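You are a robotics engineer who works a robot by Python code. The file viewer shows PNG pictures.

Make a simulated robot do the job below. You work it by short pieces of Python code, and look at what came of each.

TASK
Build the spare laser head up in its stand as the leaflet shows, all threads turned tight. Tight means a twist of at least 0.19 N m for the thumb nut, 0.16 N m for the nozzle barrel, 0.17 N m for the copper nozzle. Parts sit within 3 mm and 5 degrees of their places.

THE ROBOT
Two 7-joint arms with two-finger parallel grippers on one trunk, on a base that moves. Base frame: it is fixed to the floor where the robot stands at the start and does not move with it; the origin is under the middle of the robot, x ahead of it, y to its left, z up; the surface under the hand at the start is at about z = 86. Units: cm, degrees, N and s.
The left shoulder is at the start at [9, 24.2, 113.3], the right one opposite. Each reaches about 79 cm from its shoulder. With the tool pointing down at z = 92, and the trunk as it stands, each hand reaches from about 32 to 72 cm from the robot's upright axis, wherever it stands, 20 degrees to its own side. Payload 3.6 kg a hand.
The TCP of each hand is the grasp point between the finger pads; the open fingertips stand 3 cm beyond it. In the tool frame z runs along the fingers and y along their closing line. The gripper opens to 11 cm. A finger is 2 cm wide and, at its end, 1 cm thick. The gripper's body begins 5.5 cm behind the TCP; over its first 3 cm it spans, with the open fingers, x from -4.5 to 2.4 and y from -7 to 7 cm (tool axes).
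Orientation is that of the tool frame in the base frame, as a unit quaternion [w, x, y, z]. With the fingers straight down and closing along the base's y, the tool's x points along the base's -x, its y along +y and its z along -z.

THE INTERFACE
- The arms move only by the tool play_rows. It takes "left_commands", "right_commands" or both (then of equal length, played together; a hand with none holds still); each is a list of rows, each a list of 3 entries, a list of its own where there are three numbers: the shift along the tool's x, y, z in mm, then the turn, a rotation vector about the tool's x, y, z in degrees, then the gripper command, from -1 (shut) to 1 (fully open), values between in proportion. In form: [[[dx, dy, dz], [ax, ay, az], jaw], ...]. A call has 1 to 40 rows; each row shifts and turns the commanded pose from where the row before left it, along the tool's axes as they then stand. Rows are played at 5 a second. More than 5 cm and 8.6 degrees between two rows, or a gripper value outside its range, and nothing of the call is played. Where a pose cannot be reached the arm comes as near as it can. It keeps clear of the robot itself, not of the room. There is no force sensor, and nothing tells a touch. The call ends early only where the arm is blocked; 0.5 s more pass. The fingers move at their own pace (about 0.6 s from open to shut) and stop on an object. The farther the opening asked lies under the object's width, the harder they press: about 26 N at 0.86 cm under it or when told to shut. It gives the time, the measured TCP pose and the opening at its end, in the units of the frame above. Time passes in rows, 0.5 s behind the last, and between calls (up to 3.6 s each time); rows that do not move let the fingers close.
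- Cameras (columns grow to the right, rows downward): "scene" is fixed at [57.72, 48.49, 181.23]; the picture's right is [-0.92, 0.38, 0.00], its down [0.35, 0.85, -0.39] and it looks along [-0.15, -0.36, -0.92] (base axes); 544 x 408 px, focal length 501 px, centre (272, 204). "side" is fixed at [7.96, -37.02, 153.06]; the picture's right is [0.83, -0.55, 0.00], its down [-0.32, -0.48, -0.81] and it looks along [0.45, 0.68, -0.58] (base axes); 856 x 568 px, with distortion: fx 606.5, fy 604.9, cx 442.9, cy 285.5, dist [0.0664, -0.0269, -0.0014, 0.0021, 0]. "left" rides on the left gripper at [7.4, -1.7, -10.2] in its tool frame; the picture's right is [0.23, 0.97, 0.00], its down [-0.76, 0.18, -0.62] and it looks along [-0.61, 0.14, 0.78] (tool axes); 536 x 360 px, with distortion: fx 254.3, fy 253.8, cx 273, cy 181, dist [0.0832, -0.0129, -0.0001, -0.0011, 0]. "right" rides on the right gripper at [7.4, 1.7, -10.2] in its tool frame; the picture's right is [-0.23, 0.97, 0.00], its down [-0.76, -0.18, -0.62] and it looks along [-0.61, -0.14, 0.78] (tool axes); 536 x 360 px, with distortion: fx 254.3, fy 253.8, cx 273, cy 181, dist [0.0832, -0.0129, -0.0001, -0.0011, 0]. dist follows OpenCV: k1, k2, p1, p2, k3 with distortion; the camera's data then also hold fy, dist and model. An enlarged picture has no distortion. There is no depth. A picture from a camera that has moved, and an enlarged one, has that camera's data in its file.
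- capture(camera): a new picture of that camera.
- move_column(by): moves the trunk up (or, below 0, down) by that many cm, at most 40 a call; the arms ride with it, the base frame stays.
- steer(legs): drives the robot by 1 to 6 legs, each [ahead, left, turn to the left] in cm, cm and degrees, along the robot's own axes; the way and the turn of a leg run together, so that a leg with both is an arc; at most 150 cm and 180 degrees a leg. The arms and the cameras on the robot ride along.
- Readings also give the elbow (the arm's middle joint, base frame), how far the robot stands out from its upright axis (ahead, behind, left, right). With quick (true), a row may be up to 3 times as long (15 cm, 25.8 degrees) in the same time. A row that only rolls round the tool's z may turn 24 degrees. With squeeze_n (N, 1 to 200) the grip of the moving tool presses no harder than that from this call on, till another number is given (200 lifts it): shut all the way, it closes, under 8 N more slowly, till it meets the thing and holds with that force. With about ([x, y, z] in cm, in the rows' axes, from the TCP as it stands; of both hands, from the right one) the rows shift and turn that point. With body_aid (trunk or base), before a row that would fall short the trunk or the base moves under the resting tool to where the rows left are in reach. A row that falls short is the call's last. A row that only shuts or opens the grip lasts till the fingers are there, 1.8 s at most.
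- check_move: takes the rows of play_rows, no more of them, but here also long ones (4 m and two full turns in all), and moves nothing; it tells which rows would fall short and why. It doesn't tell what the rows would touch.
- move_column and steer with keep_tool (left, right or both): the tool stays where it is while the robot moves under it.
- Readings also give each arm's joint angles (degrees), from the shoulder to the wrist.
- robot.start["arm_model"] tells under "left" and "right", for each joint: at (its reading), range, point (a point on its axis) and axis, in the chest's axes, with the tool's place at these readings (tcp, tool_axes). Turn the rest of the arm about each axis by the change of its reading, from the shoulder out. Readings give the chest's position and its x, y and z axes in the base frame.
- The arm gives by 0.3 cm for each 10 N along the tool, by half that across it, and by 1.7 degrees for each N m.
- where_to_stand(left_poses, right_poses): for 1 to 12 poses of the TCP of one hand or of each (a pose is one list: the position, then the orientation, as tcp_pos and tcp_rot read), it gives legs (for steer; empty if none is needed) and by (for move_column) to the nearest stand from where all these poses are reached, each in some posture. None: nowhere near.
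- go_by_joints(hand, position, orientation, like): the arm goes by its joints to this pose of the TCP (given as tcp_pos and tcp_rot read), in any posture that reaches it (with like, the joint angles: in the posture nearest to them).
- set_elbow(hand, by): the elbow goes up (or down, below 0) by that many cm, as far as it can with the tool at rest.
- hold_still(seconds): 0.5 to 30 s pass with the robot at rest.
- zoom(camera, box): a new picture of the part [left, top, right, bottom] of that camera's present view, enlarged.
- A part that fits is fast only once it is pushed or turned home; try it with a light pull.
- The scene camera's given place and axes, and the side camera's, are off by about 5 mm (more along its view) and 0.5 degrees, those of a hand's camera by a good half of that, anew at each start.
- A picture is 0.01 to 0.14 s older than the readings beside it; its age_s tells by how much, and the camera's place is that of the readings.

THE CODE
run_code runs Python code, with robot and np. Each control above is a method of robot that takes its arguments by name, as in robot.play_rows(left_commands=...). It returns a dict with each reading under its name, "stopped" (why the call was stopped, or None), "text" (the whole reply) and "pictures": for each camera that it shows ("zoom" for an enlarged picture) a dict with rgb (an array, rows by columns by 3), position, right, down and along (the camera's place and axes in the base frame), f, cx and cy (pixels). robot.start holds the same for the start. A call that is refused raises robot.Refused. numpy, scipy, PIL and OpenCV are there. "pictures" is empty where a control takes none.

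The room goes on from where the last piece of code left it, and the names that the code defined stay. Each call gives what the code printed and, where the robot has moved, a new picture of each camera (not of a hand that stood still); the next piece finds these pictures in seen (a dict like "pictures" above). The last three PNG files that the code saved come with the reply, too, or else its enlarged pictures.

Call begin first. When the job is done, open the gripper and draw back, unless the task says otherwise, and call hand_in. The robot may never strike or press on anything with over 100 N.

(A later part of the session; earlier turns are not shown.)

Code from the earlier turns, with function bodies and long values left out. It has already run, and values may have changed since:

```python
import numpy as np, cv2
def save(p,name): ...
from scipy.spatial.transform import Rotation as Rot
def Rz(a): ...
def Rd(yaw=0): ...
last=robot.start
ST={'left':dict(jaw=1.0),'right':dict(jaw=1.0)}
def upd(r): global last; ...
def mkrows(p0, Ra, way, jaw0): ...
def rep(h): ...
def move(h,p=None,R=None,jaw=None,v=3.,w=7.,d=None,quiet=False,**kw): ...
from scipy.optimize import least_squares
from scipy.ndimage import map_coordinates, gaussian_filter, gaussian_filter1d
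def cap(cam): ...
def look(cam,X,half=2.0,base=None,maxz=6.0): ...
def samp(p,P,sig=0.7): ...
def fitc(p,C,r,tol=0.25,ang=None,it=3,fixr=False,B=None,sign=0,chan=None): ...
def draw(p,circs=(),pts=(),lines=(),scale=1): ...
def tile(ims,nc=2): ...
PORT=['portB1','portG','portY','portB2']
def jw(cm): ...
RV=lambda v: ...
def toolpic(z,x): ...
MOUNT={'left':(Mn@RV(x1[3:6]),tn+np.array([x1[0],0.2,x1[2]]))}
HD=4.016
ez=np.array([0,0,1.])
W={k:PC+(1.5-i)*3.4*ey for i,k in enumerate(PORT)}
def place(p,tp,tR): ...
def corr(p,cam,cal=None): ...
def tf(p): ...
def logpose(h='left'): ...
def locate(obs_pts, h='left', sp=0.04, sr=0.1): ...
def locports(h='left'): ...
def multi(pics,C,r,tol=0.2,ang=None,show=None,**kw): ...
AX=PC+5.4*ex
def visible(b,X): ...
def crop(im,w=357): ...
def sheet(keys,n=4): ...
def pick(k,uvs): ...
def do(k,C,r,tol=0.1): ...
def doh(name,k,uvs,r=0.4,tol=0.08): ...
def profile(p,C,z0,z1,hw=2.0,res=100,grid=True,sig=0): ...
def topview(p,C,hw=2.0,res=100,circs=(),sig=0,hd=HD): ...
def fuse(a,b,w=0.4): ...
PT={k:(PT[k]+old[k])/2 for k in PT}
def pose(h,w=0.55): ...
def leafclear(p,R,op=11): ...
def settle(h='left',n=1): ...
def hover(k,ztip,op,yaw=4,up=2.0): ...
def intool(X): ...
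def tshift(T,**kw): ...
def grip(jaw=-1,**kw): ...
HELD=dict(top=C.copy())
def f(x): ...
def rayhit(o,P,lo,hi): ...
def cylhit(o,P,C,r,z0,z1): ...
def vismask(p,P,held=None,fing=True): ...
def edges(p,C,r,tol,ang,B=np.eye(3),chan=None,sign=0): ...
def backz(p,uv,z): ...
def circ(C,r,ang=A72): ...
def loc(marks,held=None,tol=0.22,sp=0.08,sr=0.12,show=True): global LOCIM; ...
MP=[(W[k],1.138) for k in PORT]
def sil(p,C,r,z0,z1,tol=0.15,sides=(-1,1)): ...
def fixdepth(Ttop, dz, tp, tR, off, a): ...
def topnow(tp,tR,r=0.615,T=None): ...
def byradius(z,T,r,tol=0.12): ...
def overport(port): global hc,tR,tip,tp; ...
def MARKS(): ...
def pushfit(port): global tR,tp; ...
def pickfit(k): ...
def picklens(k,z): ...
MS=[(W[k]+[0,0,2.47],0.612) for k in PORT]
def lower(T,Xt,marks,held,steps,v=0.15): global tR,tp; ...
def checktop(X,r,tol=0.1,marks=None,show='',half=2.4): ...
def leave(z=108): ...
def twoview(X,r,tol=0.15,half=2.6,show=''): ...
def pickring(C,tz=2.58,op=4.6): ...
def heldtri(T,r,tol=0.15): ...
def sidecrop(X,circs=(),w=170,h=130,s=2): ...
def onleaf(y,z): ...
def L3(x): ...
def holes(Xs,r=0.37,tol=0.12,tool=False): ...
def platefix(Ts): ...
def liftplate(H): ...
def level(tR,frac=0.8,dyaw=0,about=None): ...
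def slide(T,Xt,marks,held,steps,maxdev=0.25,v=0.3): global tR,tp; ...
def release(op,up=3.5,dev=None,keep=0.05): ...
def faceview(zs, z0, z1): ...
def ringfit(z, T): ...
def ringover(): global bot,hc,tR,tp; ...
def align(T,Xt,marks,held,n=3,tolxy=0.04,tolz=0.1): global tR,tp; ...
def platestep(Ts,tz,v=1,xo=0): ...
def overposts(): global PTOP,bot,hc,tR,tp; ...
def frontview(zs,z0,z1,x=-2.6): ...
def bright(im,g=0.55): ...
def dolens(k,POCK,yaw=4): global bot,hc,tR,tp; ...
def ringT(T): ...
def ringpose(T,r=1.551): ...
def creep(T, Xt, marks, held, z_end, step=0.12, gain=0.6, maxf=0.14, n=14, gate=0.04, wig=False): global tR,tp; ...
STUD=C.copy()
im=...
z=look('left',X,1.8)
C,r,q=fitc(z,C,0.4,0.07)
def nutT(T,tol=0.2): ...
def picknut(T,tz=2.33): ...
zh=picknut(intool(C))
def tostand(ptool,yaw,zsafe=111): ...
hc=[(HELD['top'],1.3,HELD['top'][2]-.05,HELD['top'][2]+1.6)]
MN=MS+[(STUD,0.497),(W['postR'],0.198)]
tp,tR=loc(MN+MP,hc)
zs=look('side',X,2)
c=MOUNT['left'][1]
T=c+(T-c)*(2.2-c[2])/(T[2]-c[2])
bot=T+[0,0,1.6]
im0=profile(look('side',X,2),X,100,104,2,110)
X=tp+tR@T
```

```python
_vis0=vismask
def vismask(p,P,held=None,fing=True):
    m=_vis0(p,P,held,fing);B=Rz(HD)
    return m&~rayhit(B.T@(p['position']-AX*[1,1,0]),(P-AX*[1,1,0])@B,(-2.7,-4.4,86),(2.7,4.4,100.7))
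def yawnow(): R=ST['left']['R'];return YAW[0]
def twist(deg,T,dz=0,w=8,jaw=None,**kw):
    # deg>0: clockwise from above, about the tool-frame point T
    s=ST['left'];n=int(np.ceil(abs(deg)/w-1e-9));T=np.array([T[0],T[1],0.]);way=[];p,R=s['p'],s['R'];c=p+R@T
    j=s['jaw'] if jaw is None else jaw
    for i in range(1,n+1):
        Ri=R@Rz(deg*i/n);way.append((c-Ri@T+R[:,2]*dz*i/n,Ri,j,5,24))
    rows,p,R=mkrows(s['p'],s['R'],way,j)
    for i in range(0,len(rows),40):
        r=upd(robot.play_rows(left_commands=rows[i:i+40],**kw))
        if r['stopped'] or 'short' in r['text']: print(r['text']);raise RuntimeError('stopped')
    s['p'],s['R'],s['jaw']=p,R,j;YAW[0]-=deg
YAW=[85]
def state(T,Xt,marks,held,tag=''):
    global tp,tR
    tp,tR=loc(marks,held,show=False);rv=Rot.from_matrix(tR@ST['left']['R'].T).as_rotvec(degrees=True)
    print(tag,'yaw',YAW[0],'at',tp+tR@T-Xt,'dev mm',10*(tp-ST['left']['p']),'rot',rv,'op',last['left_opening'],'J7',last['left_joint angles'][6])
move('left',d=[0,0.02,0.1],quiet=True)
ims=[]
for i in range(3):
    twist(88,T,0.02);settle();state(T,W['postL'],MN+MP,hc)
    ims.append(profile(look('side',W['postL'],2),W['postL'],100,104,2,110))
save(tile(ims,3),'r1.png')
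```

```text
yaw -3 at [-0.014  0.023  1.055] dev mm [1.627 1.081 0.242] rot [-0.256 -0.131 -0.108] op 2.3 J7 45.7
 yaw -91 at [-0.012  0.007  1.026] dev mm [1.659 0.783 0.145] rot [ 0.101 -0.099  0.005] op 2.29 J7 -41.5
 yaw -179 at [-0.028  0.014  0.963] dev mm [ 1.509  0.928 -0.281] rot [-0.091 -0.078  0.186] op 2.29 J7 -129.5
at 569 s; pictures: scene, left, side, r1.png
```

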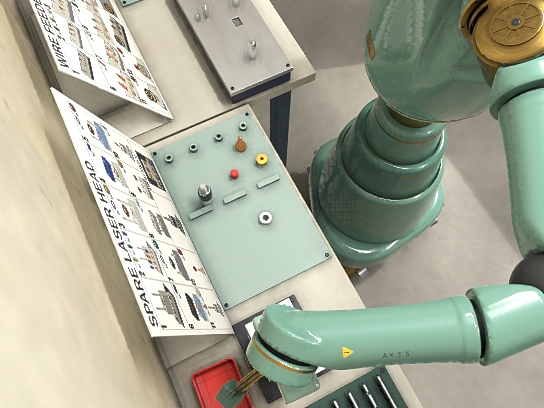

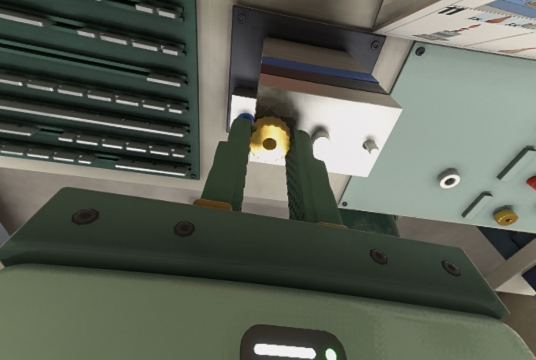

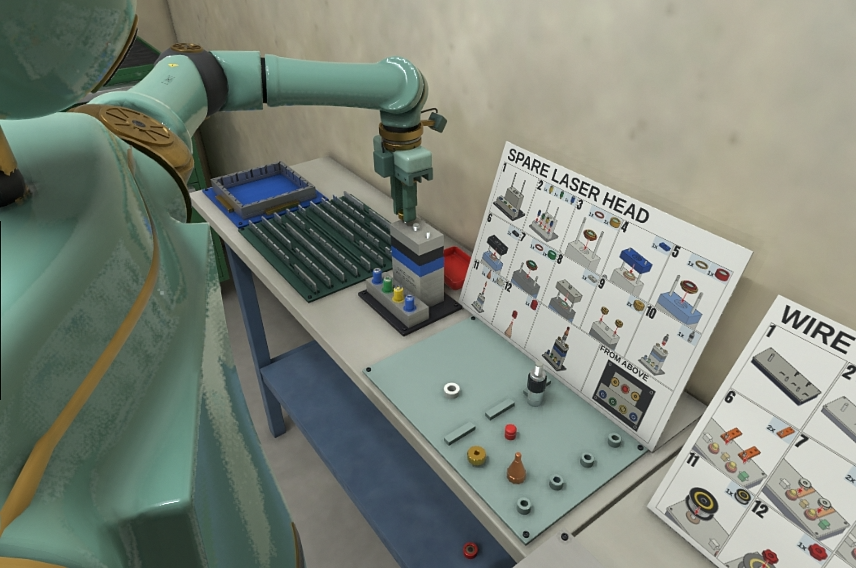

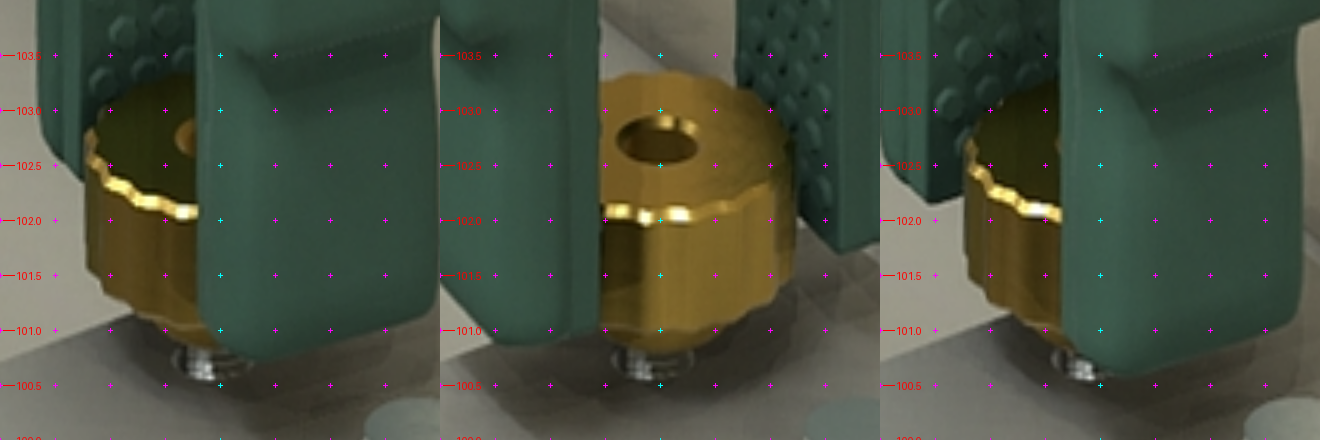

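```python
move('left',d=[0,0,0.25],v=0.1,quiet=True);settle();state(T,W['postL'],MN+MP,hc,'pull')
im0=profile(look('side',W['postL'],2),W['postL'],100,104,2,110)
move('left',d=[0,0,-0.13],quiet=True)
AXC=ST['left']['p']+ST['left']['R']@np.array([T[0],T[1],0]);print(AXC,AXC[:2]-W['postL'][:2])
def teeth(z,T,r0,r1,N,ang=None):
    ang=np.r_[np.arange(-50,50,0.5),np.arange(130,230,0.5)] if ang is None else ang
    I=np.mean([samp(z,circ(T,r,ang),0.5) for r in np.linspace(r0,r1,7)],0);s_=I[:,0]-I[:,2];s_=s_-gaussian_filter1d(s_,360/N/0.5*0.6)
    c=(s_*np.exp(1j*N*np.radians(ang))).mean();return np.degrees(np.angle(c))/N,abs(c)
def regrip(op,yaw,axc,z,up=0.4,sq=None):
    grip_quiet(jw(op))
    move('left',np.r_[axc[:2],max(z,ST['left']['p'][2])+up],quiet=True)
    twist(YAW[0]-yaw,np.zeros(3),0,w=20)
    move('left',np.r_[axc[:2],z],quiet=True);settle()
def grip_quiet(j,**kw): move('left',jaw=j,quiet=True,**kw);settle()
regrip(3.1,100,AXC,AXC[2]-0.02)
state(np.zeros(3),W['postL'],MN+MP,None,'open')
X=np.r_[W['postL'][:2],102.68];z=place(look('left',X,1.7),tp,tR);C,r,q=fitc(z,X,0.41,0.12);print('nut top',C-W['postL'],r,tR.T@(C-tp))
for N in (16,17,18,19,20): print(N,teeth(z,C,1.17,1.25,N,np.arange(30,150,0.5)))
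save(tile([im0,profile(look('side',W['postL'],2),W['postL'],100,104,2,110),topview(z,C,1.7,130,(1.17,1.25))],3),'r1.png')
```

```text
pull yaw -179 at [-0.022  0.027  0.967] dev mm [ 1.611  1.079 -2.74 ] rot [-0.15   0.036  0.251] op 2.29 J7 -129.3
[ 53.264  43.297 104.991] [-0.189 -0.078]
open yaw 100 at [0.047 0.04  3.274] dev mm [ 2.355  1.184 -0.171] rot [0.028 0.053 0.086] op 3.09 J7 149.6
nut top [0.006 0.011 1.   ] 0.3385451864095728 [0.025 0.051 2.274]
16 (np.float64(-4.2938050366805784), np.float64(7.140221625055623))
17 (np.float64(1.032512265270299), np.float64(13.275269574649192))
18 (np.float64(5.928917832658483), np.float64(14.987372399402487))
19 (np.float64(-8.617418416517731), np.float64(11.322844766660046))
20 (np.float64(-3.734643307893716), np.float64(4.494270033841871))
at 577 s; pictures: scene, left, side, r1.png
```

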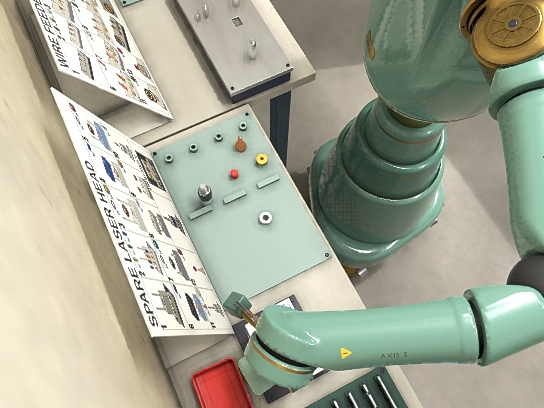

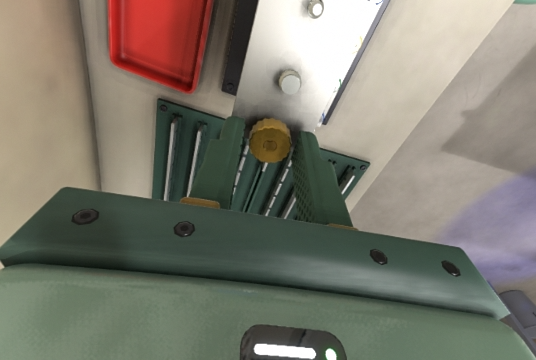

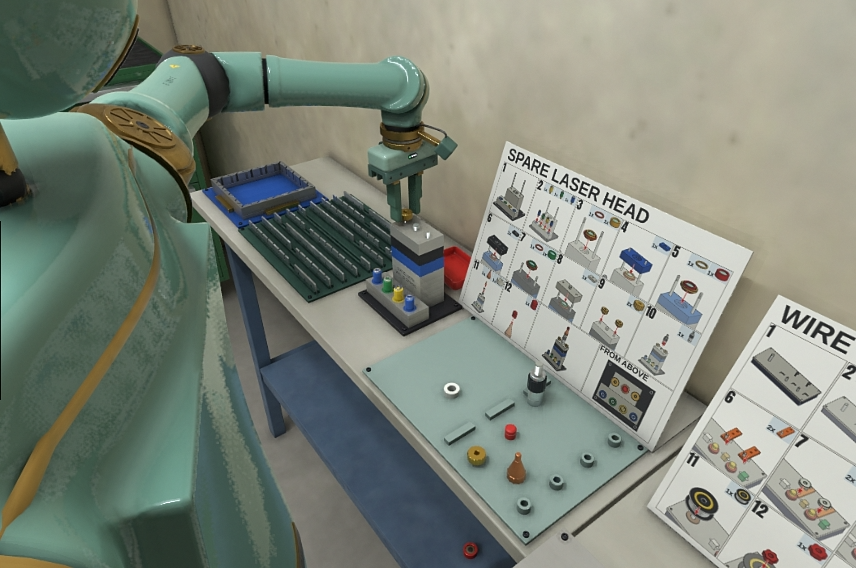

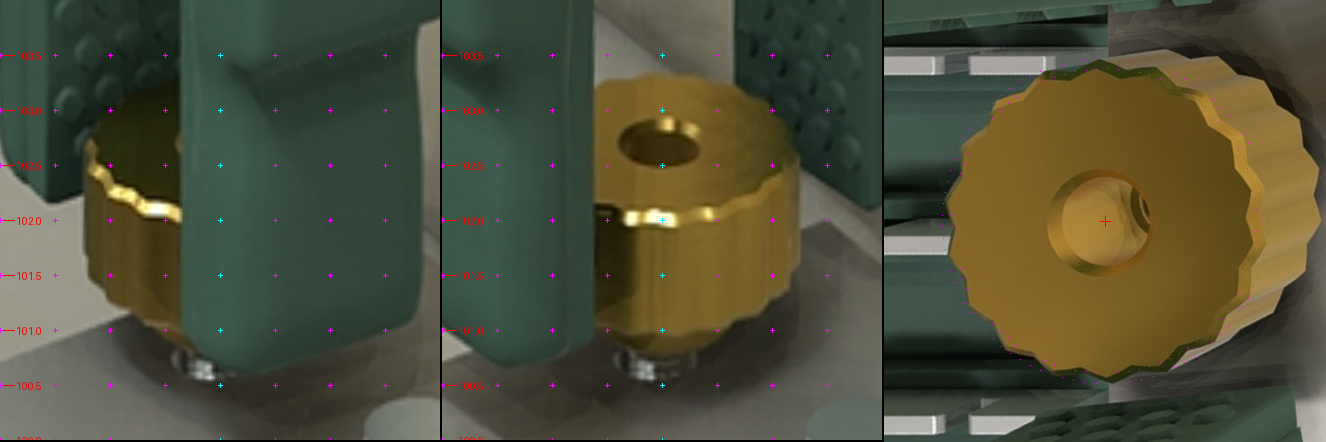

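```python
def phase(z,C,r,N,tol=0.12,half=55):
    az=np.degrees(np.arctan2(*(np.array(C)-z['position'])[1::-1]));ang=az+np.arange(-half,half,0.5)
    ang=ang[vismask(z,circ(C,r+tol,ang))] if abs(C[2])>20 else ang
    E=backz(z,edges(z,np.array(C),r,tol,ang,chan=[0.3,0.7,-1],sign=-1),C[2]);rr=np.linalg.norm(E[:,:2]-C[:2],axis=1);t=np.radians(ang)
    A=np.stack([np.cos(N*t),np.sin(N*t),np.ones_like(t),np.cos(t),np.sin(t)],1)
    s=least_squares(lambda x:A@x-rr,[0,0,r,0,0],loss='cauchy',f_scale=0.02).x
    return (np.degrees(np.arctan2(s[1],s[0]))/N)%(360/N),np.hypot(s[0],s[1])
def nutstate(post,zg,tag=''):
    global tp,tR
    tp,tR=loc(MN+MP,None,show=False);X=np.r_[W[post][:2],zg];zs=look('side',X,2);z=place(look('left',X,1.7),tp,tR)
    a=np.degrees(np.arctan2(*(zs['position']-X)[1::-1]))
    # height from the side: the near lip of the top hole
    zz=np.linspace(-0.2,0.2,81);d=np.array([np.cos(np.radians(a)),np.sin(np.radians(a)),0]);l=np.array([-d[1],d[0],0])
    I=np.mean([samp(zs,X+d*np.sqrt(0.38**2-u*u)+l*u+zz[:,None]*ez,0.4).sum(1) for u in np.linspace(-.15,.15,7)],0)
    h=zg+zz[np.argmin(gaussian_filter1d(I,3,order=1))]
    ph,amp=phase(z,np.r_[X[:2],h-0.06],1.2,18)
    print(tag,'top z %.3f phase %.1f amp %.3f'%(h,ph,amp),'tcp-post',(tp-X)[:2],'tcp z %.2f'%tp[2])
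    return h,ph,z,zs
h,ph,z,zs=nutstate('postL',102.7,'start')
AXC[:2]-=[0.03,0.02]
def stroke(post,h,sq,deg=285,pitch=0.1,grab=0.72):
    grip_quiet(-1,squeeze_n=sq);settle();op=last['left_opening']
    twist(deg,np.zeros(3),pitch*deg/360,w=12);settle();print('  opening',op,'->',last['left_opening'])
    hn=h-pitch*deg/360
    regrip(3.1,100,AXC,max(hn-grab,101.75)+3+0.05)
    return nutstate(post,hn,'stroke')
ims=[]
for i in range(3):
    h,ph,z,zs=stroke('postL',h,12);ims.append(profile(zs,W['postL'],100,104,2,110))
save(tile(ims,3),'r1.png')
```

```text
start top z 102.695 phase 6.1 amp 0.028 tcp-post [0.046 0.041] tcp z 104.95
  opening 2.35 -> 2.35
stroke top z 102.616 phase 1.5 amp 0.029 tcp-post [ 0.034 -0.086] tcp z 104.98
  opening 2.37 -> 2.29
stroke top z 102.532 phase 14.0 amp 0.030 tcp-post [ 0.043 -0.082] tcp z 105.03
  opening 2.27 -> 2.27
stroke top z 102.453 phase 8.0 amp 0.029 tcp-post [ 0.033 -0.034] tcp z 104.99
at 619 s; pictures: scene, side, r1.png
```

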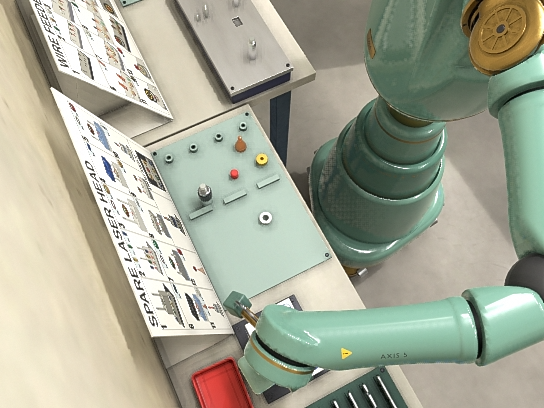

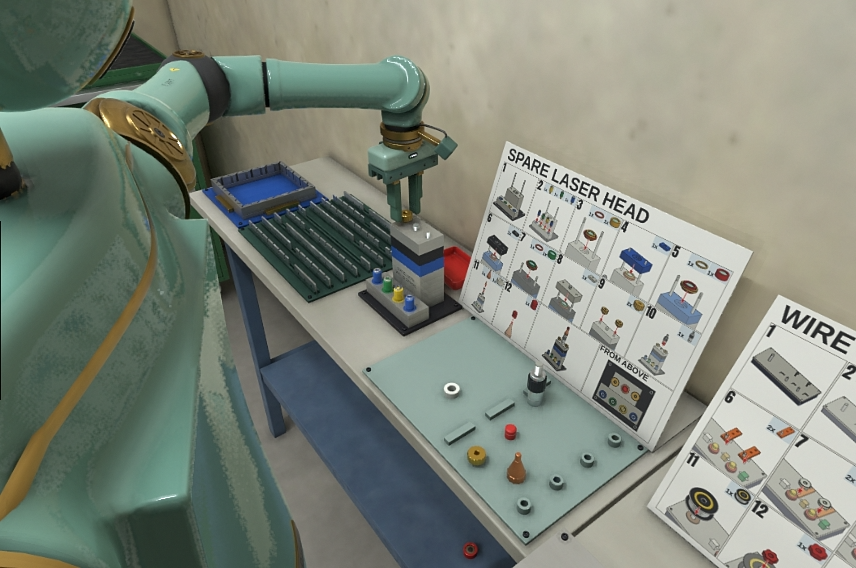

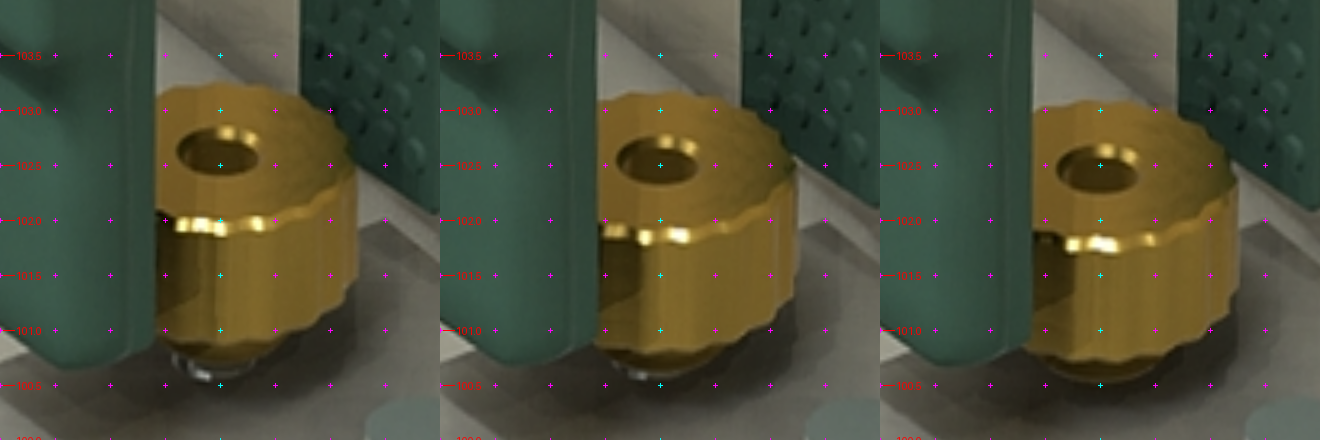

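```python
def centre(Xw,n=2,marks=None):
    global tp,tR
    B=[]
    for i in range(n+1):
        tp,tR=loc(marks or (MN+MP),None,show=False);B.append(tp-ST['left']['p'])
        if i<n: move('left',np.array(Xw)-np.mean(B,0),quiet=True);settle()
    print('centred',tp-Xw,'bias',np.mean(B,0));return np.array(Xw)-np.mean(B,0)
def handphase(Tn,N=18,r=1.2):
    p,R=pose('left');z=tf(look('left',p+R@Tn,1.7));return phase(z,Tn,r,N,half=45)
AXC=centre(np.r_[W['postL'][:2],104.76])
grip_quiet(-1,squeeze_n=12);settle()
Tn=np.array([0,0,tp[2]-h+0.06]);print(handphase(Tn))
for i in range(9):
    twist(32,np.zeros(3),0.009,w=8);settle();ph=handphase(Tn)
    state(np.zeros(3),W['postL'],MN+MP,[(Tn,1.3,Tn[2]-.1,Tn[2]+1.6)],'ph %.1f %.3f'%ph)
save(profile(look('side',W['postL'],2),W['postL'],100,104,2,110),'r1.png')
```

```text
centred [-0.043 -0.107 -0.061] bias [0.266 0.013 0.159]
(np.float64(13.01271548006195), np.float64(0.025755684675658228))
ph 13.9 0.024 yaw 68 at [-0.087 -0.08   3.076] dev mm [ 1.937 -0.318  1.841] rot [-0.088 -0.328 -0.167] op 2.26 J7 117.8
ph 14.3 0.029 yaw 36 at [-0.117 -0.017  3.063] dev mm [1.634 0.315 1.798] rot [-0.363 -0.102 -0.33 ] op 2.3 J7 85.9
ph 14.5 0.026 yaw 4 at [-0.119  0.017  2.999] dev mm [1.62  0.651 1.245] rot [-0.044  0.013 -0.317] op 2.3 J7 54.0
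ph 14.4 0.028 yaw -28 at [-0.104  0.054  2.973] dev mm [1.77  1.024 1.078] rot [ 0.01   0.119 -0.234] op 2.3 J7 22.3
ph 14.8 0.024 yaw -60 at [-0.136  0.044  3.024] dev mm [1.448 0.922 1.679] rot [ 0.201 -0.168 -0.367] op 2.3 J7 -9.6
ph 14.8 0.028 yaw -92 at [-0.018  0.092  2.977] dev mm [2.631 1.405 1.3  ] rot [ 0.197  0.06  -0.359] op 2.3 J7 -42.0
ph 15.1 0.025 yaw -124 at [0.004 0.095 3.008] dev mm [2.849 1.433 1.703] rot [-0.061  0.097 -0.413] op 2.3 J7 -74.0
ph 15.0 0.027 yaw -156 at [0.033 0.022 2.912] dev mm [3.137 0.704 0.833] rot [ 0.031  0.041 -0.47 ] op 2.3 J7 -106.0
ph 15.0 0.025 yaw -188 at [0.053 0.026 2.928] dev mm [3.336 0.74  1.079] rot [-0.294 -0.041 -0.269] op 2.3 J7 -138.0
at 636 s; pictures: scene, left, side, r1.png
```

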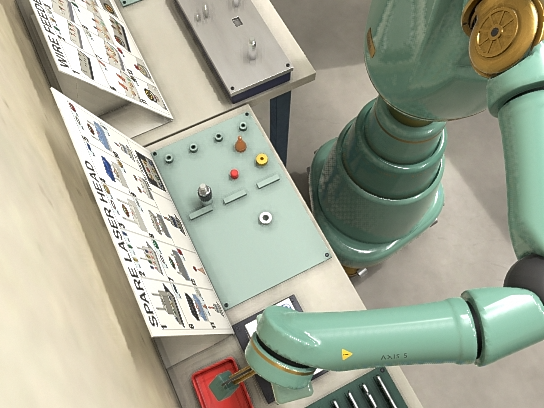

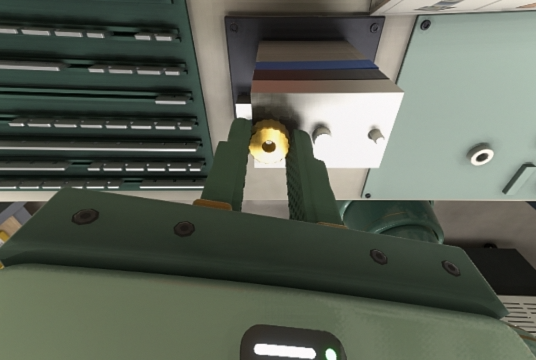

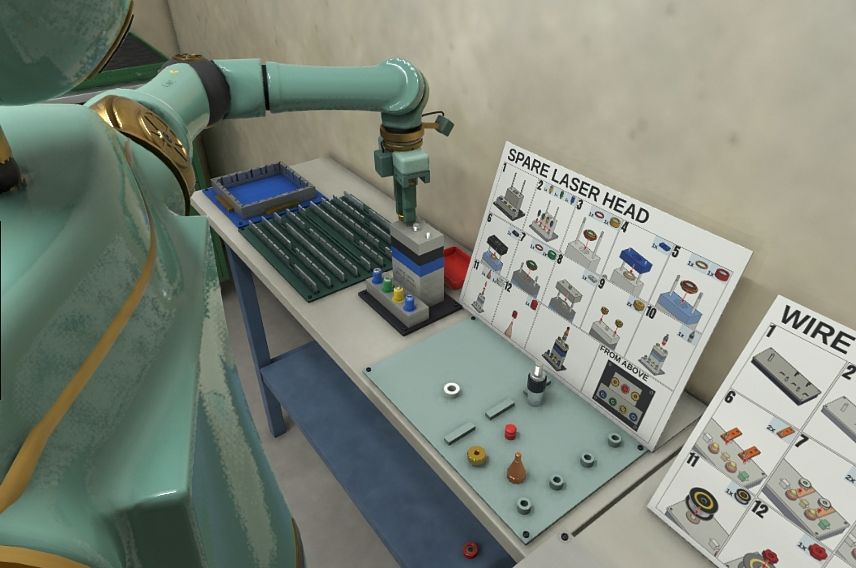

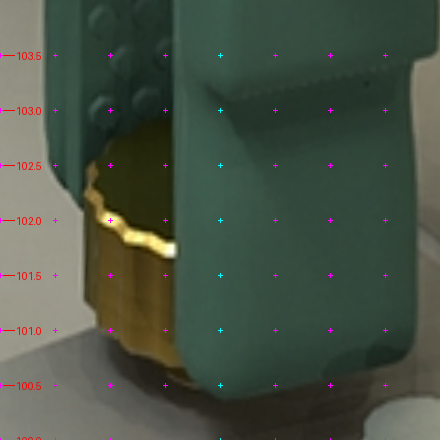

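```python
def regrip(op,yaw,axc,z,up=0.5,op0=None):
    grip_quiet(jw(op0 or op-0.3))
    move('left',np.r_[ST['left']['p'][:2],max(z,ST['left']['p'][2])+up],quiet=True)
    move('left',np.r_[axc[:2],ST['left']['p'][2]],jaw=jw(op+0.1),quiet=True)
    twist(YAW[0]-yaw,np.zeros(3),0,w=20)
    move('left',np.r_[axc[:2],z],quiet=True);settle()
regrip(3.1,100,AXC,AXC[2]+0.05)
h,ph,z,zs=nutstate('postL',102.37)
AXC=centre(np.r_[W['postL'][:2],104.76])
grip_quiet(-1,squeeze_n=12);settle()
Tn=np.array([0,0,tp[2]-h+0.06]);p0=handphase(Tn)[0];print(p0)
def turns(n,step,Tn,Xt,marks,held,N=18,r=1.2,pitch=0.1,stop=3):
    p0=handphase(Tn,N,r)[0];per=360/N
    for i in range(n):
        twist(step,np.zeros(3),pitch*step/360,w=8);settle();ph=handphase(Tn,N,r);dp=(ph[0]-p0+per/2)%per-per/2;p0=ph[0]
        state(np.zeros(3),Xt,marks,held,'slip %.1f (%.3f)'%(dp,ph[1]))
        if abs(dp)>stop: return True
    return False
hn=[(Tn,1.3,Tn[2]-.1,Tn[2]+1.6)]
sl=turns(10,27,Tn,W['postL'],MN+MP,hn)
save(profile(look('side',W['postL'],2),W['postL'],100,104,2,110),'r1.png')
```

```text
top z 102.370 phase 17.2 amp 0.029 tcp-post [-0.065 -0.026] tcp z 104.96
centred [ 0.01   0.063 -0.028] bias [0.209 0.041 0.279]
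2.273570169399164
slip 0.2 (0.028) yaw 73 at [-0.006  0.063  3.071] dev mm [1.992 0.835 2.868] rot [-0.174  0.074 -0.015] op 2.32 J7 123.5
slip -0.2 (0.030) yaw 46 at [-0.008  0.042  3.068] dev mm [1.972 0.619 2.911] rot [ 0.025 -0.002 -0.31 ] op 2.32 J7 96.5
slip 4.1 (0.029) yaw 19 at [-0.032  0.026  3.035] dev mm [1.729 0.458 2.659] rot [-0.118  0.048 -0.243] op 2.37 J7 69.9
at 650 s; pictures: scene, left, side, r1.png
```

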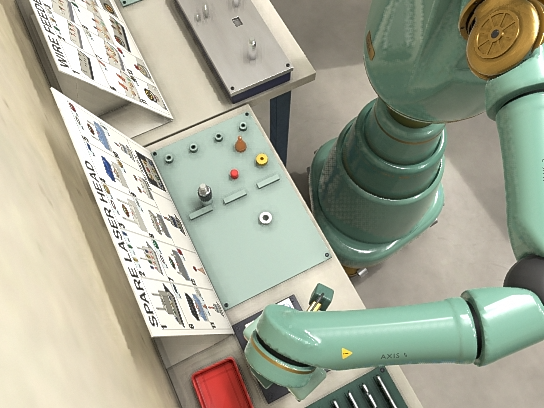

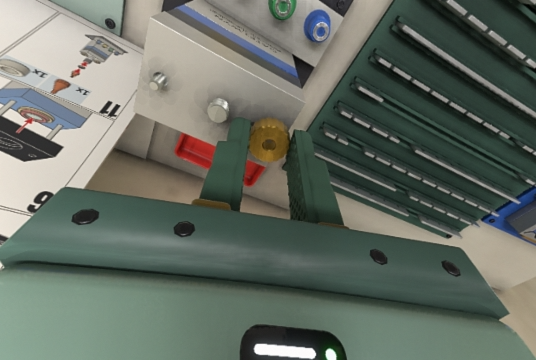

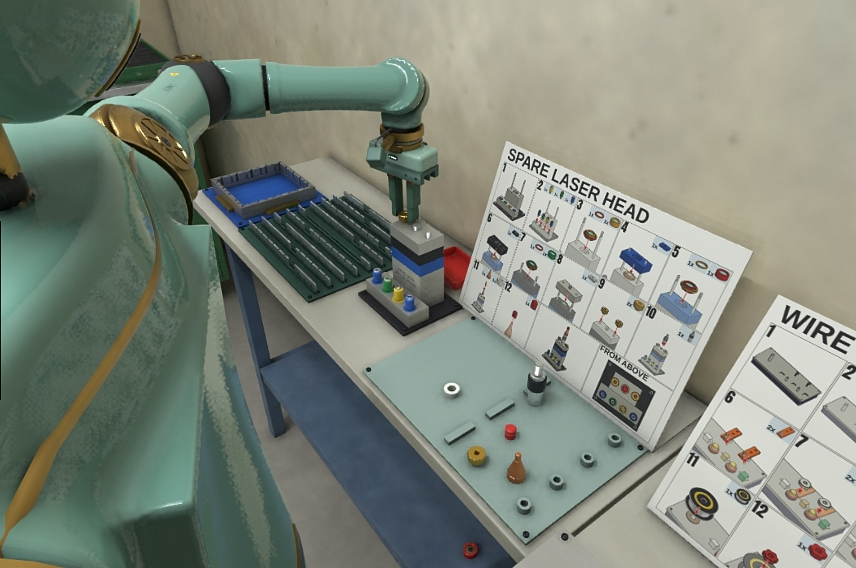

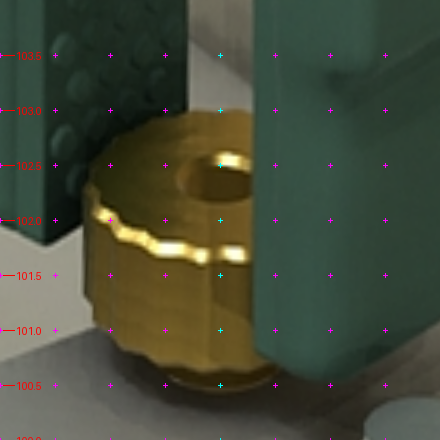

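```python
def yawdev(marks,held):
    global tp,tR
    tp,tR=loc(marks,held,show=False,sr=0.3);return Rot.from_matrix(tR@ST['left']['R'].T).as_rotvec(degrees=True)[2]
def tight(sq,n,step,Tn,marks,held,N=18,r=1.2):
    grip_quiet(-1,squeeze_n=sq);settle();p0=handphase(Tn,N,r)[0];per=360/N
    for i in range(n):
        twist(step,np.zeros(3),0,w=3.5);settle();ph=handphase(Tn,N,r);dp=(ph[0]-p0+per/2)%per-per/2;p0=ph[0]
        y=yawdev(marks,held);print('sq',sq,'yaw',YAW[0],'slip %.1f of %.0f'%(-dp,step),'windup %.2f'%y,'op',last['left_opening'],'tcp',tp)
    return y
tight(12,2,7,Tn,MN+MP,hn)
y1=tight(18,3,7,Tn,MN+MP,hn)
```

```text
sq 12 yaw 12 slip 7.1 of 7 windup -0.32 op 2.35 tcp [ 53.481  43.418 104.713]
sq 12 yaw 5 slip 7.6 of 7 windup -0.07 op 2.33 tcp [ 53.457  43.405 104.725]
sq 18 yaw -2 slip 5.0 of 7 windup 0.00 op 2.28 tcp [ 53.463  43.397 104.699]
sq 18 yaw -9 slip 0.5 of 7 windup 0.06 op 2.28 tcp [ 53.48   43.382 104.678]
sq 18 yaw -16 slip 0.5 of 7 windup 0.21 op 2.28 tcp [ 53.468  43.376 104.677]
at 657 s; pictures: scene, left, side, 3067_zoom.png, 3068_zoom.png, 3069_zoom.png
```

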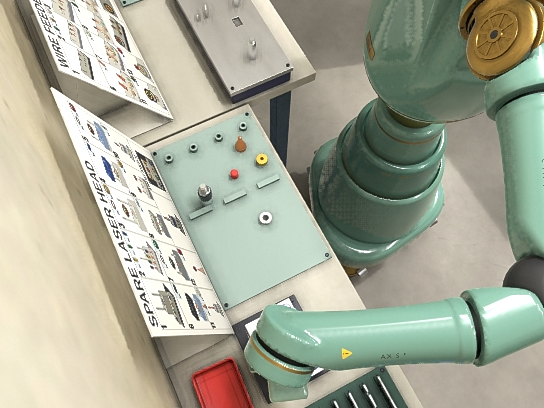

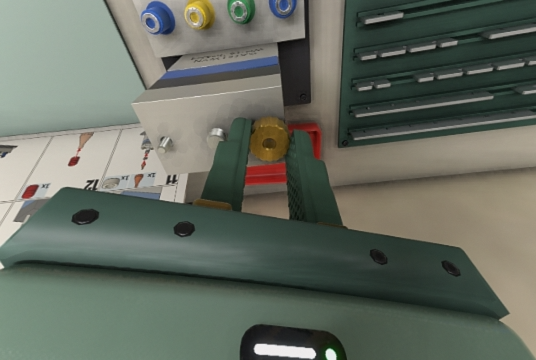

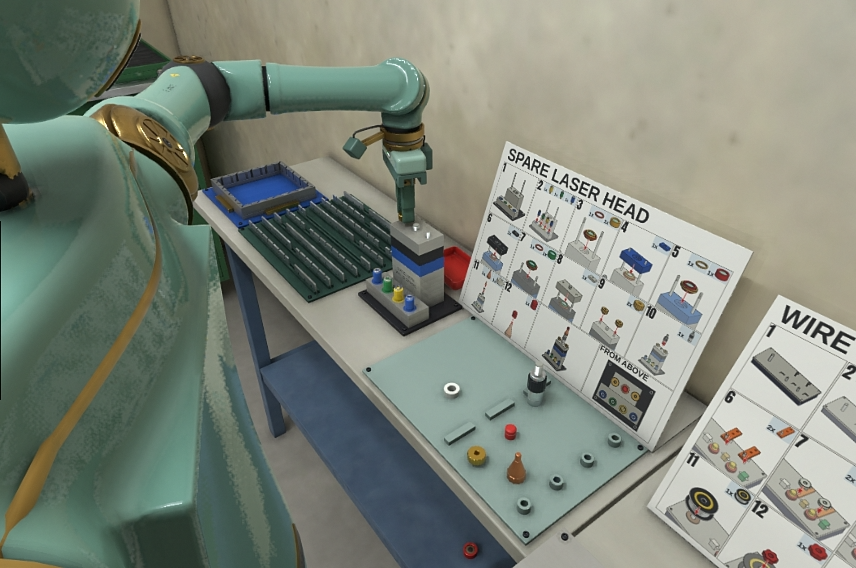

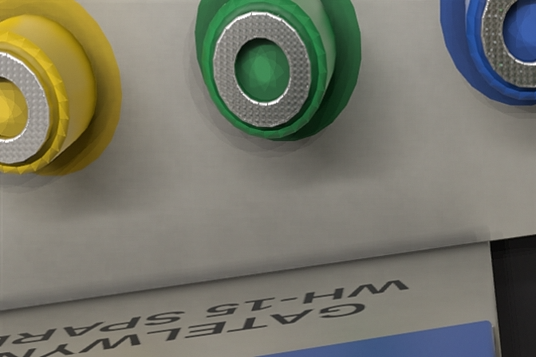

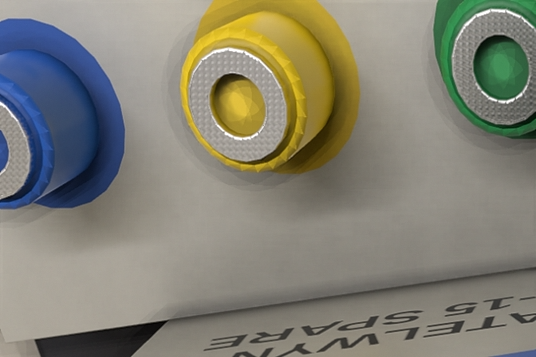

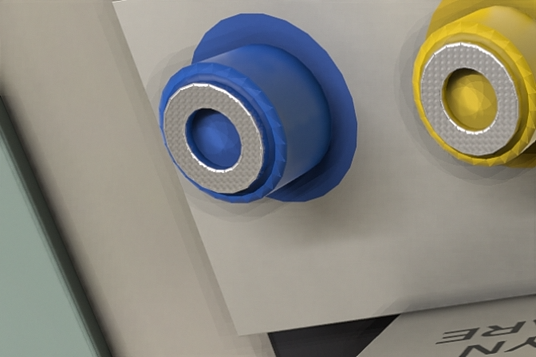

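```python
ya=yawdev(MN+MP,hn);Ja=last['left_joint angles']
grip_quiet(jw(2.75));settle()
yb=yawdev(MN+MP,hn);print('before %.3f after %.3f springback %.3f deg -> %.2f Nm'%(ya,yb,ya-yb,(ya-yb)/1.7),Ja,last['left_joint angles'],last['left_opening'])
Y=[]
for d_ in (2,2,2,-2,-2,-2):
    twist(d_,np.zeros(3),0,w=2);settle();Y.append(yawdev(MN+MP,hn))
print(np.array(Y))
save(cap('left'),'r1.png')
```

```text
before 0.211 after -0.336 springback 0.547 deg -> 0.32 Nm [36.2, 85.0, -36.1, 88.1, 118.1, -103.5, 35.0] [36.0, 85.2, -36.1, 88.2, 118.2, -103.2, 34.4] 2.78
[ 0.022  0.023 -0.01  -0.165 -0.147 -0.135]
at 664 s; pictures: scene, left, side, r1.png
```

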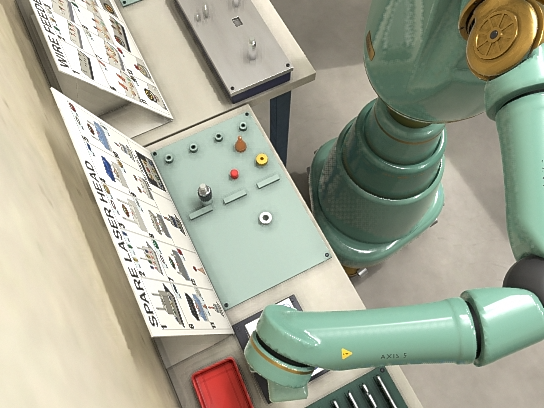

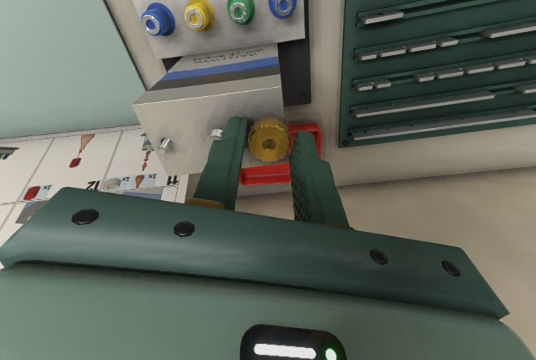

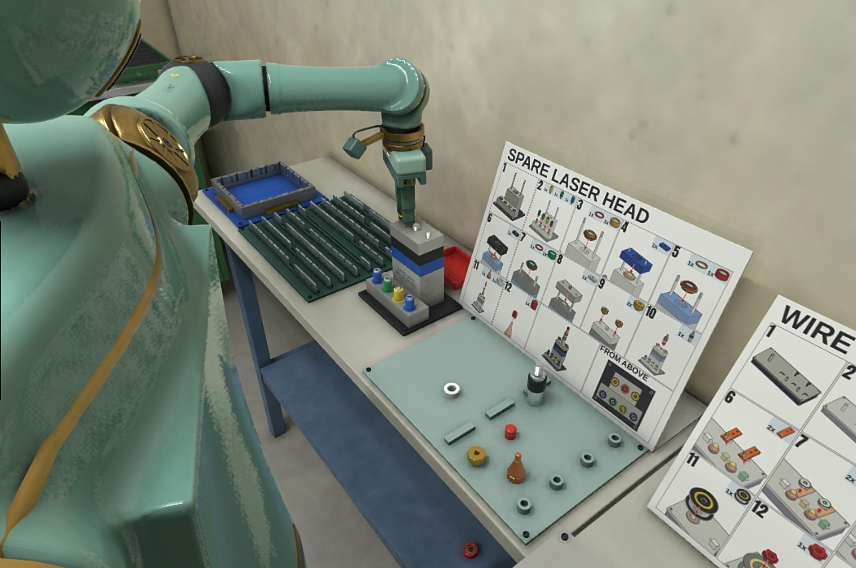

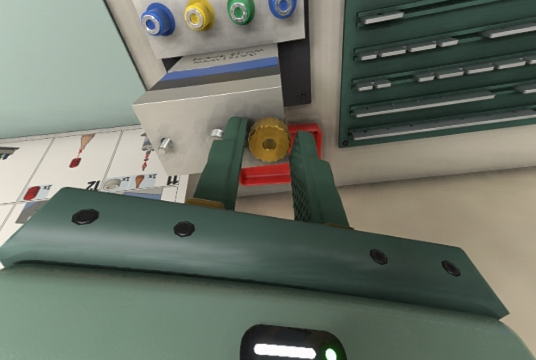

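```python
def springback(marks,held,op):
    ya=yawdev(marks,held);pa=tp.copy();grip_quiet(jw(op));settle()
    yb=yawdev(marks,held);print('springback %.3f deg -> %.2f Nm'%(ya-yb,(ya-yb)/1.7),'shift mm',10*(tp-pa));return (ya-yb)/1.7
tight(18,2,4.5,Tn,MN+MP,hn)
springback(MN+MP,hn,2.75)
move('left',d=[0,0,2],v=0.7,quiet=True);move('left',jaw=jw(3.4),quiet=True);settle()
h,ph,z,zs=nutstate('postL',102.33)
save(tile([profile(zs,W['postL'],100,104,2,110),z['rgb']]),'r1.png')
```

```text
sq 18 yaw -20.5 slip -0.1 of 4 windup 0.27 op 2.29 tcp [ 53.427  43.379 104.675]
sq 18 yaw -25.0 slip 0.1 of 4 windup 0.31 op 2.29 tcp [ 53.426  43.379 104.676]
springback 0.554 deg -> 0.33 Nm shift mm [ 0.229 -0.028 -0.381]
 top z 102.350 phase 9.9 amp 0.027 tcp-post [-0.052 -0.034] tcp z 106.71
at 670 s; pictures: scene, left, side, r1.png
```

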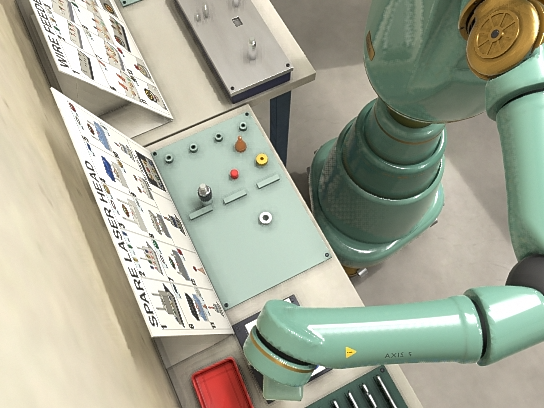

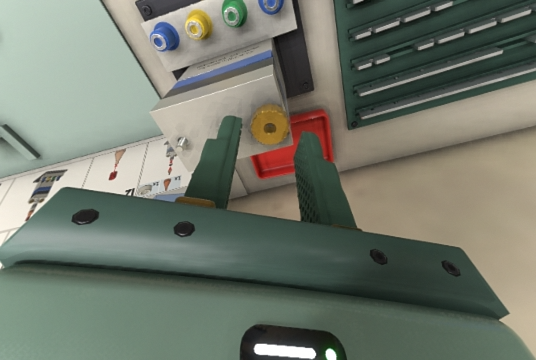

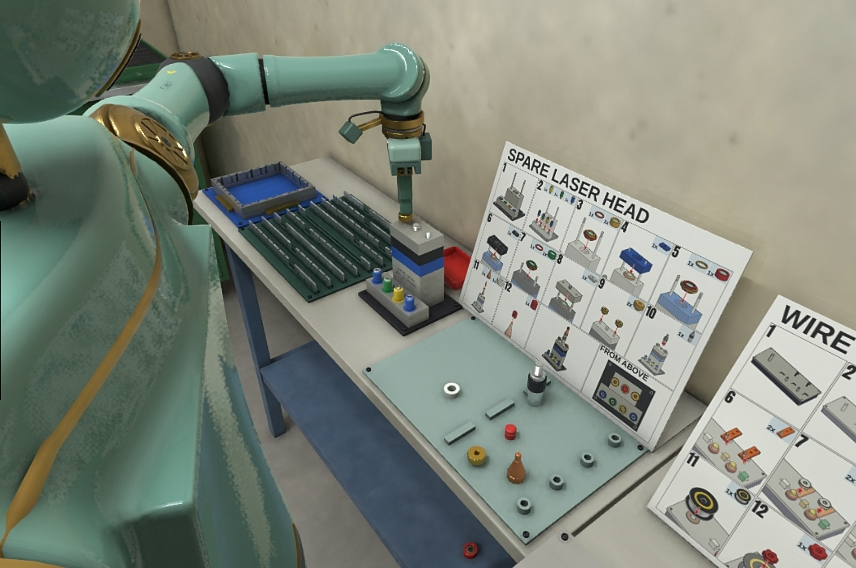

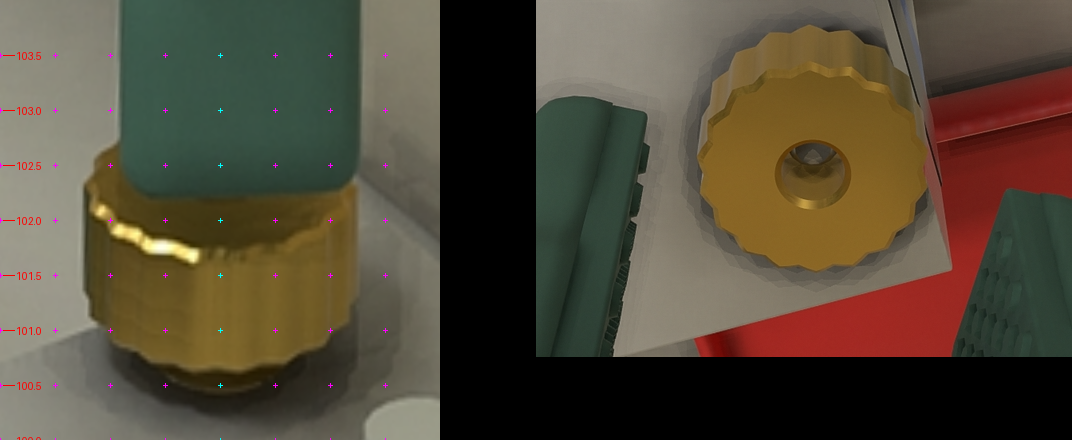

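```python
NUTL=np.r_[W['postL'][:2],102.35]
OCC=[(W[k],0.85,89.4,91.8) for k in PORT]+[(W['postR'],0.36,100.7,101.6),(AX,0.66,100.7,101.5),(NUTL,1.3,100.7,102.3)]
move('left',np.r_[ST['left']['p'][:2],110],Rd(4),quiet=True,squeeze_n=200)
def elbow(zt=129):
    dz=zt-last['left_elbow'][2]
    if dz>2: r=upd(robot.set_elbow(hand='left',by=float(dz)));print('elbow',r['left_elbow'],r['left_joint angles'])
    settle()
elbow();rep('left');leave(111)
hover('nut1',88.2-0.7,3.4,up=1.8)
X=np.r_[PT['nut1'][:2],88.2]
z=look('left',X,1.8);C,r,q=fitc(z,X,0.41,0.3);C,r,q=fitc(z,C,0.41,0.07);print(C,r,intool(C));im=draw(z,[(C,r),(C,1.22)])
assert abs(r-0.41)<0.03 or abs(r-0.335)<0.02
zh=picknut(intool(C),2.25)
bot=HELD['top']+[0,0,1.6]
tostand(W['postR']+[-0.2,-0.03,1.2]-Rd(85)@bot,85);YAW[0]=85
hc=[(HELD['top'],1.3,HELD['top'][2]-.05,HELD['top'][2]+1.6)]
MN=MS+[(STUD,0.497)]
tp,tR=loc(MN+MP,hc)
X=tp+tR@HELD['top'];print(X,X-W['postR'],tR[:,2])
zs=look('side',X,2)
save(tile([profile(zs,X,X[2]-3.5,X[2]+1,2,110),draw(zh,[(HELD['top'],0.41),(HELD['top']+[0,0,1.1],1.25)]),cap('left')['rgb']],3),'r1.png')
```

```text
elbow [25.32, 49.95, 128.59] [68.6, 86.8, -63.0, 88.0, 125.1, -111.7, 58.6]
left p [ 53.59  43.33 110.16] err(mm) [ 3.426 -0.25   1.6  ] rot [-0.115 -0.004 -0.331] open 3.4 J [68.2, 86.6, -63.3, 87.9, 124.6, -111.0, 58.2] stop None
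left p [40.8   4.16 92.48] err(mm) [-0.122  0.527  1.8  ] rot [-0.111 -0.119 -0.331] open 3.4 J [55.8, 40.7, -76.9, 113.3, 93.6, -108.3, 125.4] stop None
[40.81   4.159 88.2  ] 0.4030388127239743 [-0.002  0.027  4.199]
nut [ 0.127 -0.046  2.25 ] 0.402
nut [ 0.13  -0.046  2.25 ] 0.402
left p [40.69  4.09 90.7 ] err(mm) [-0.233 -0.011  3.49 ] rot [-0.111 -0.119 -0.331] open 2.25 J [53.5, 40.1, -77.1, 111.3, 90.1, -105.9, 123.2] stop None
nut [ 0.107 -0.028  2.25 ] 0.402
left p [ 53.94  36.96 106.99] err(mm) [2.438 0.895 2.6  ] rot [-0.246 -0.07  -0.43 ] open 2.25 J [70.1, 82.4, -68.2, 94.9, 120.8, -106.7, 148.0] stop None
loc [ 53.876  36.921 107.011] d [-0.064 -0.039  0.021 -0.022 -0.144  0.084] n 383 med mm 0.083 dev from cmd mm [1.797 0.506 2.809]
[ 53.902  36.801 104.761] [-0.013  0.01   3.081] [ 0.004 -0.005 -1.   ]
at 696 s; pictures: scene, left, side, r1.png
```

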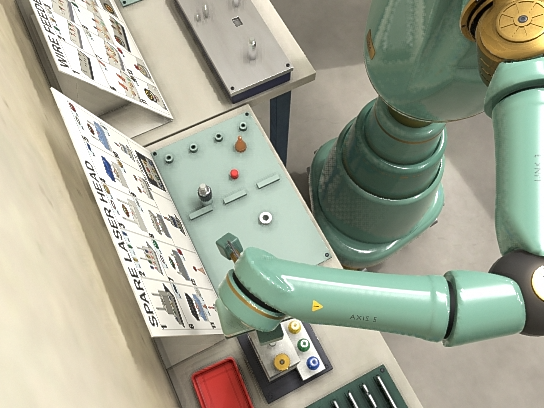

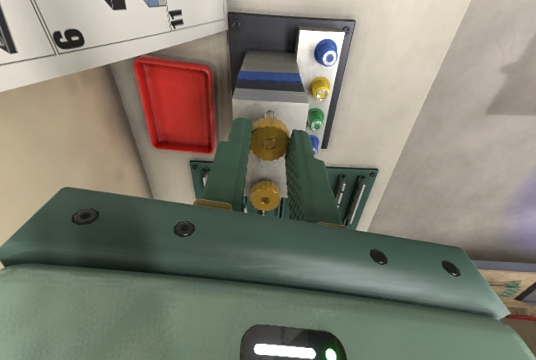

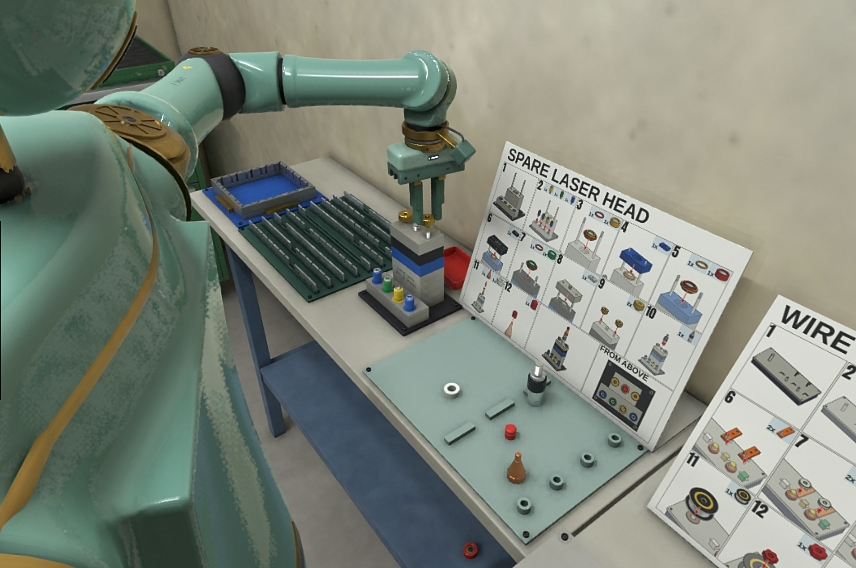

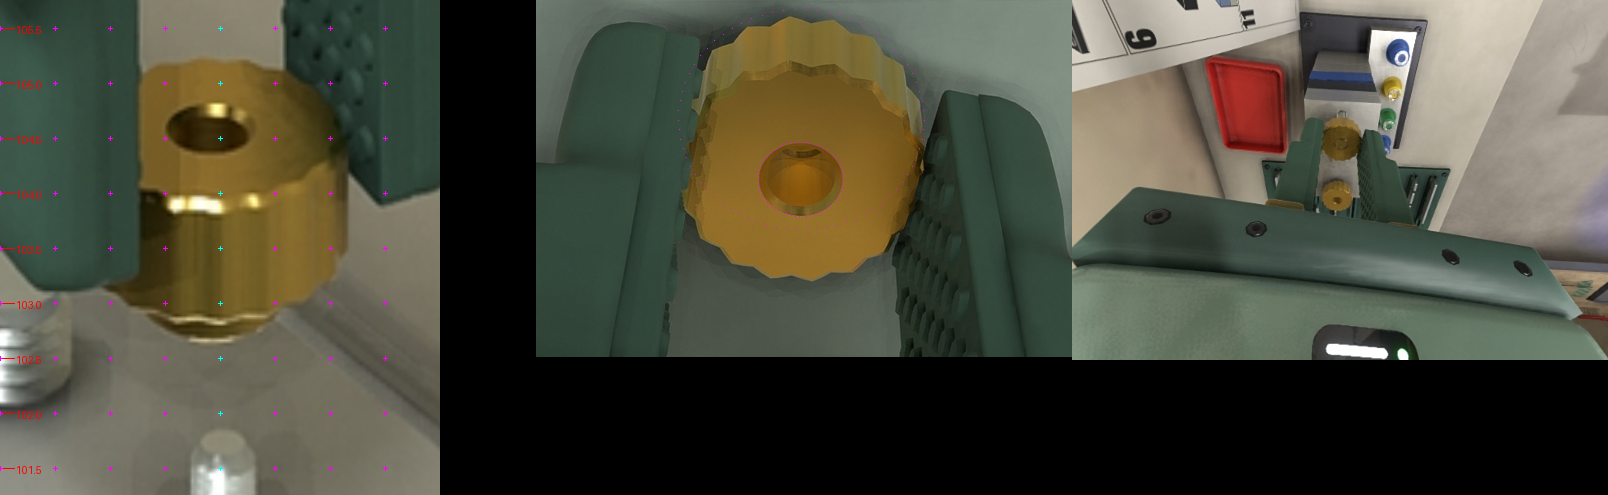

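```python
ST['left']['p']=ST['left']['p']+np.array([0.19,0.04,0.26]);ST['left']['R']=Rz(-0.3)@ST['left']['R']
c=MOUNT['left'][1];T=HELD['top'];T=c+(T-c)*(2.465-c[2])/(T[2]-c[2]);HELD['top']=T;bot=T+[0,0,1.6];print(T)
hc=[(T,1.3,T[2]-.05,T[2]+1.6)]
level(tR,0.6,0,bot)
align(bot,W['postR']+[0,0,0.3],MN+MP,hc,n=2)
X=tp+tR@T;im0=profile(look('side',X,2),W['postR'],100,104,2,110)
ok=creep(bot,W['postR'],MN+MP,hc,-0.7,step=0.12,gate=0.07,maxf=0.1)
X=tp+tR@T;save(tile([im0,profile(look('side',X,2),W['postR'],100,104,2,110)]),'r1.png');print(X)
```

```text
[-0.016 -0.003  2.465]
  off [-0.026  0.023  1.022]
  off [ 0.053  0.022 -0.014]
  off [-0.006  0.059  0.025]
  at [-0.006  0.06   0.325] load mm 0.00
  at [-0.009 -0.037  0.175] load mm -0.12
  at [-0.001 -0.054  0.024] load mm -0.31
  at [-0.054  0.012 -0.205] load mm -1.40
  at [-0.052  0.013 -0.216] load mm -0.31
  at [ 0.007 -0.009 -0.441] load mm -1.36
  at [ 0.009 -0.013 -0.435] load mm -0.10
  at [ 0.008 -0.013 -0.438] load mm 1.07
  resistance
[ 53.926  36.782 102.842]
at 705 s; pictures: scene, left, side, r1.png
```

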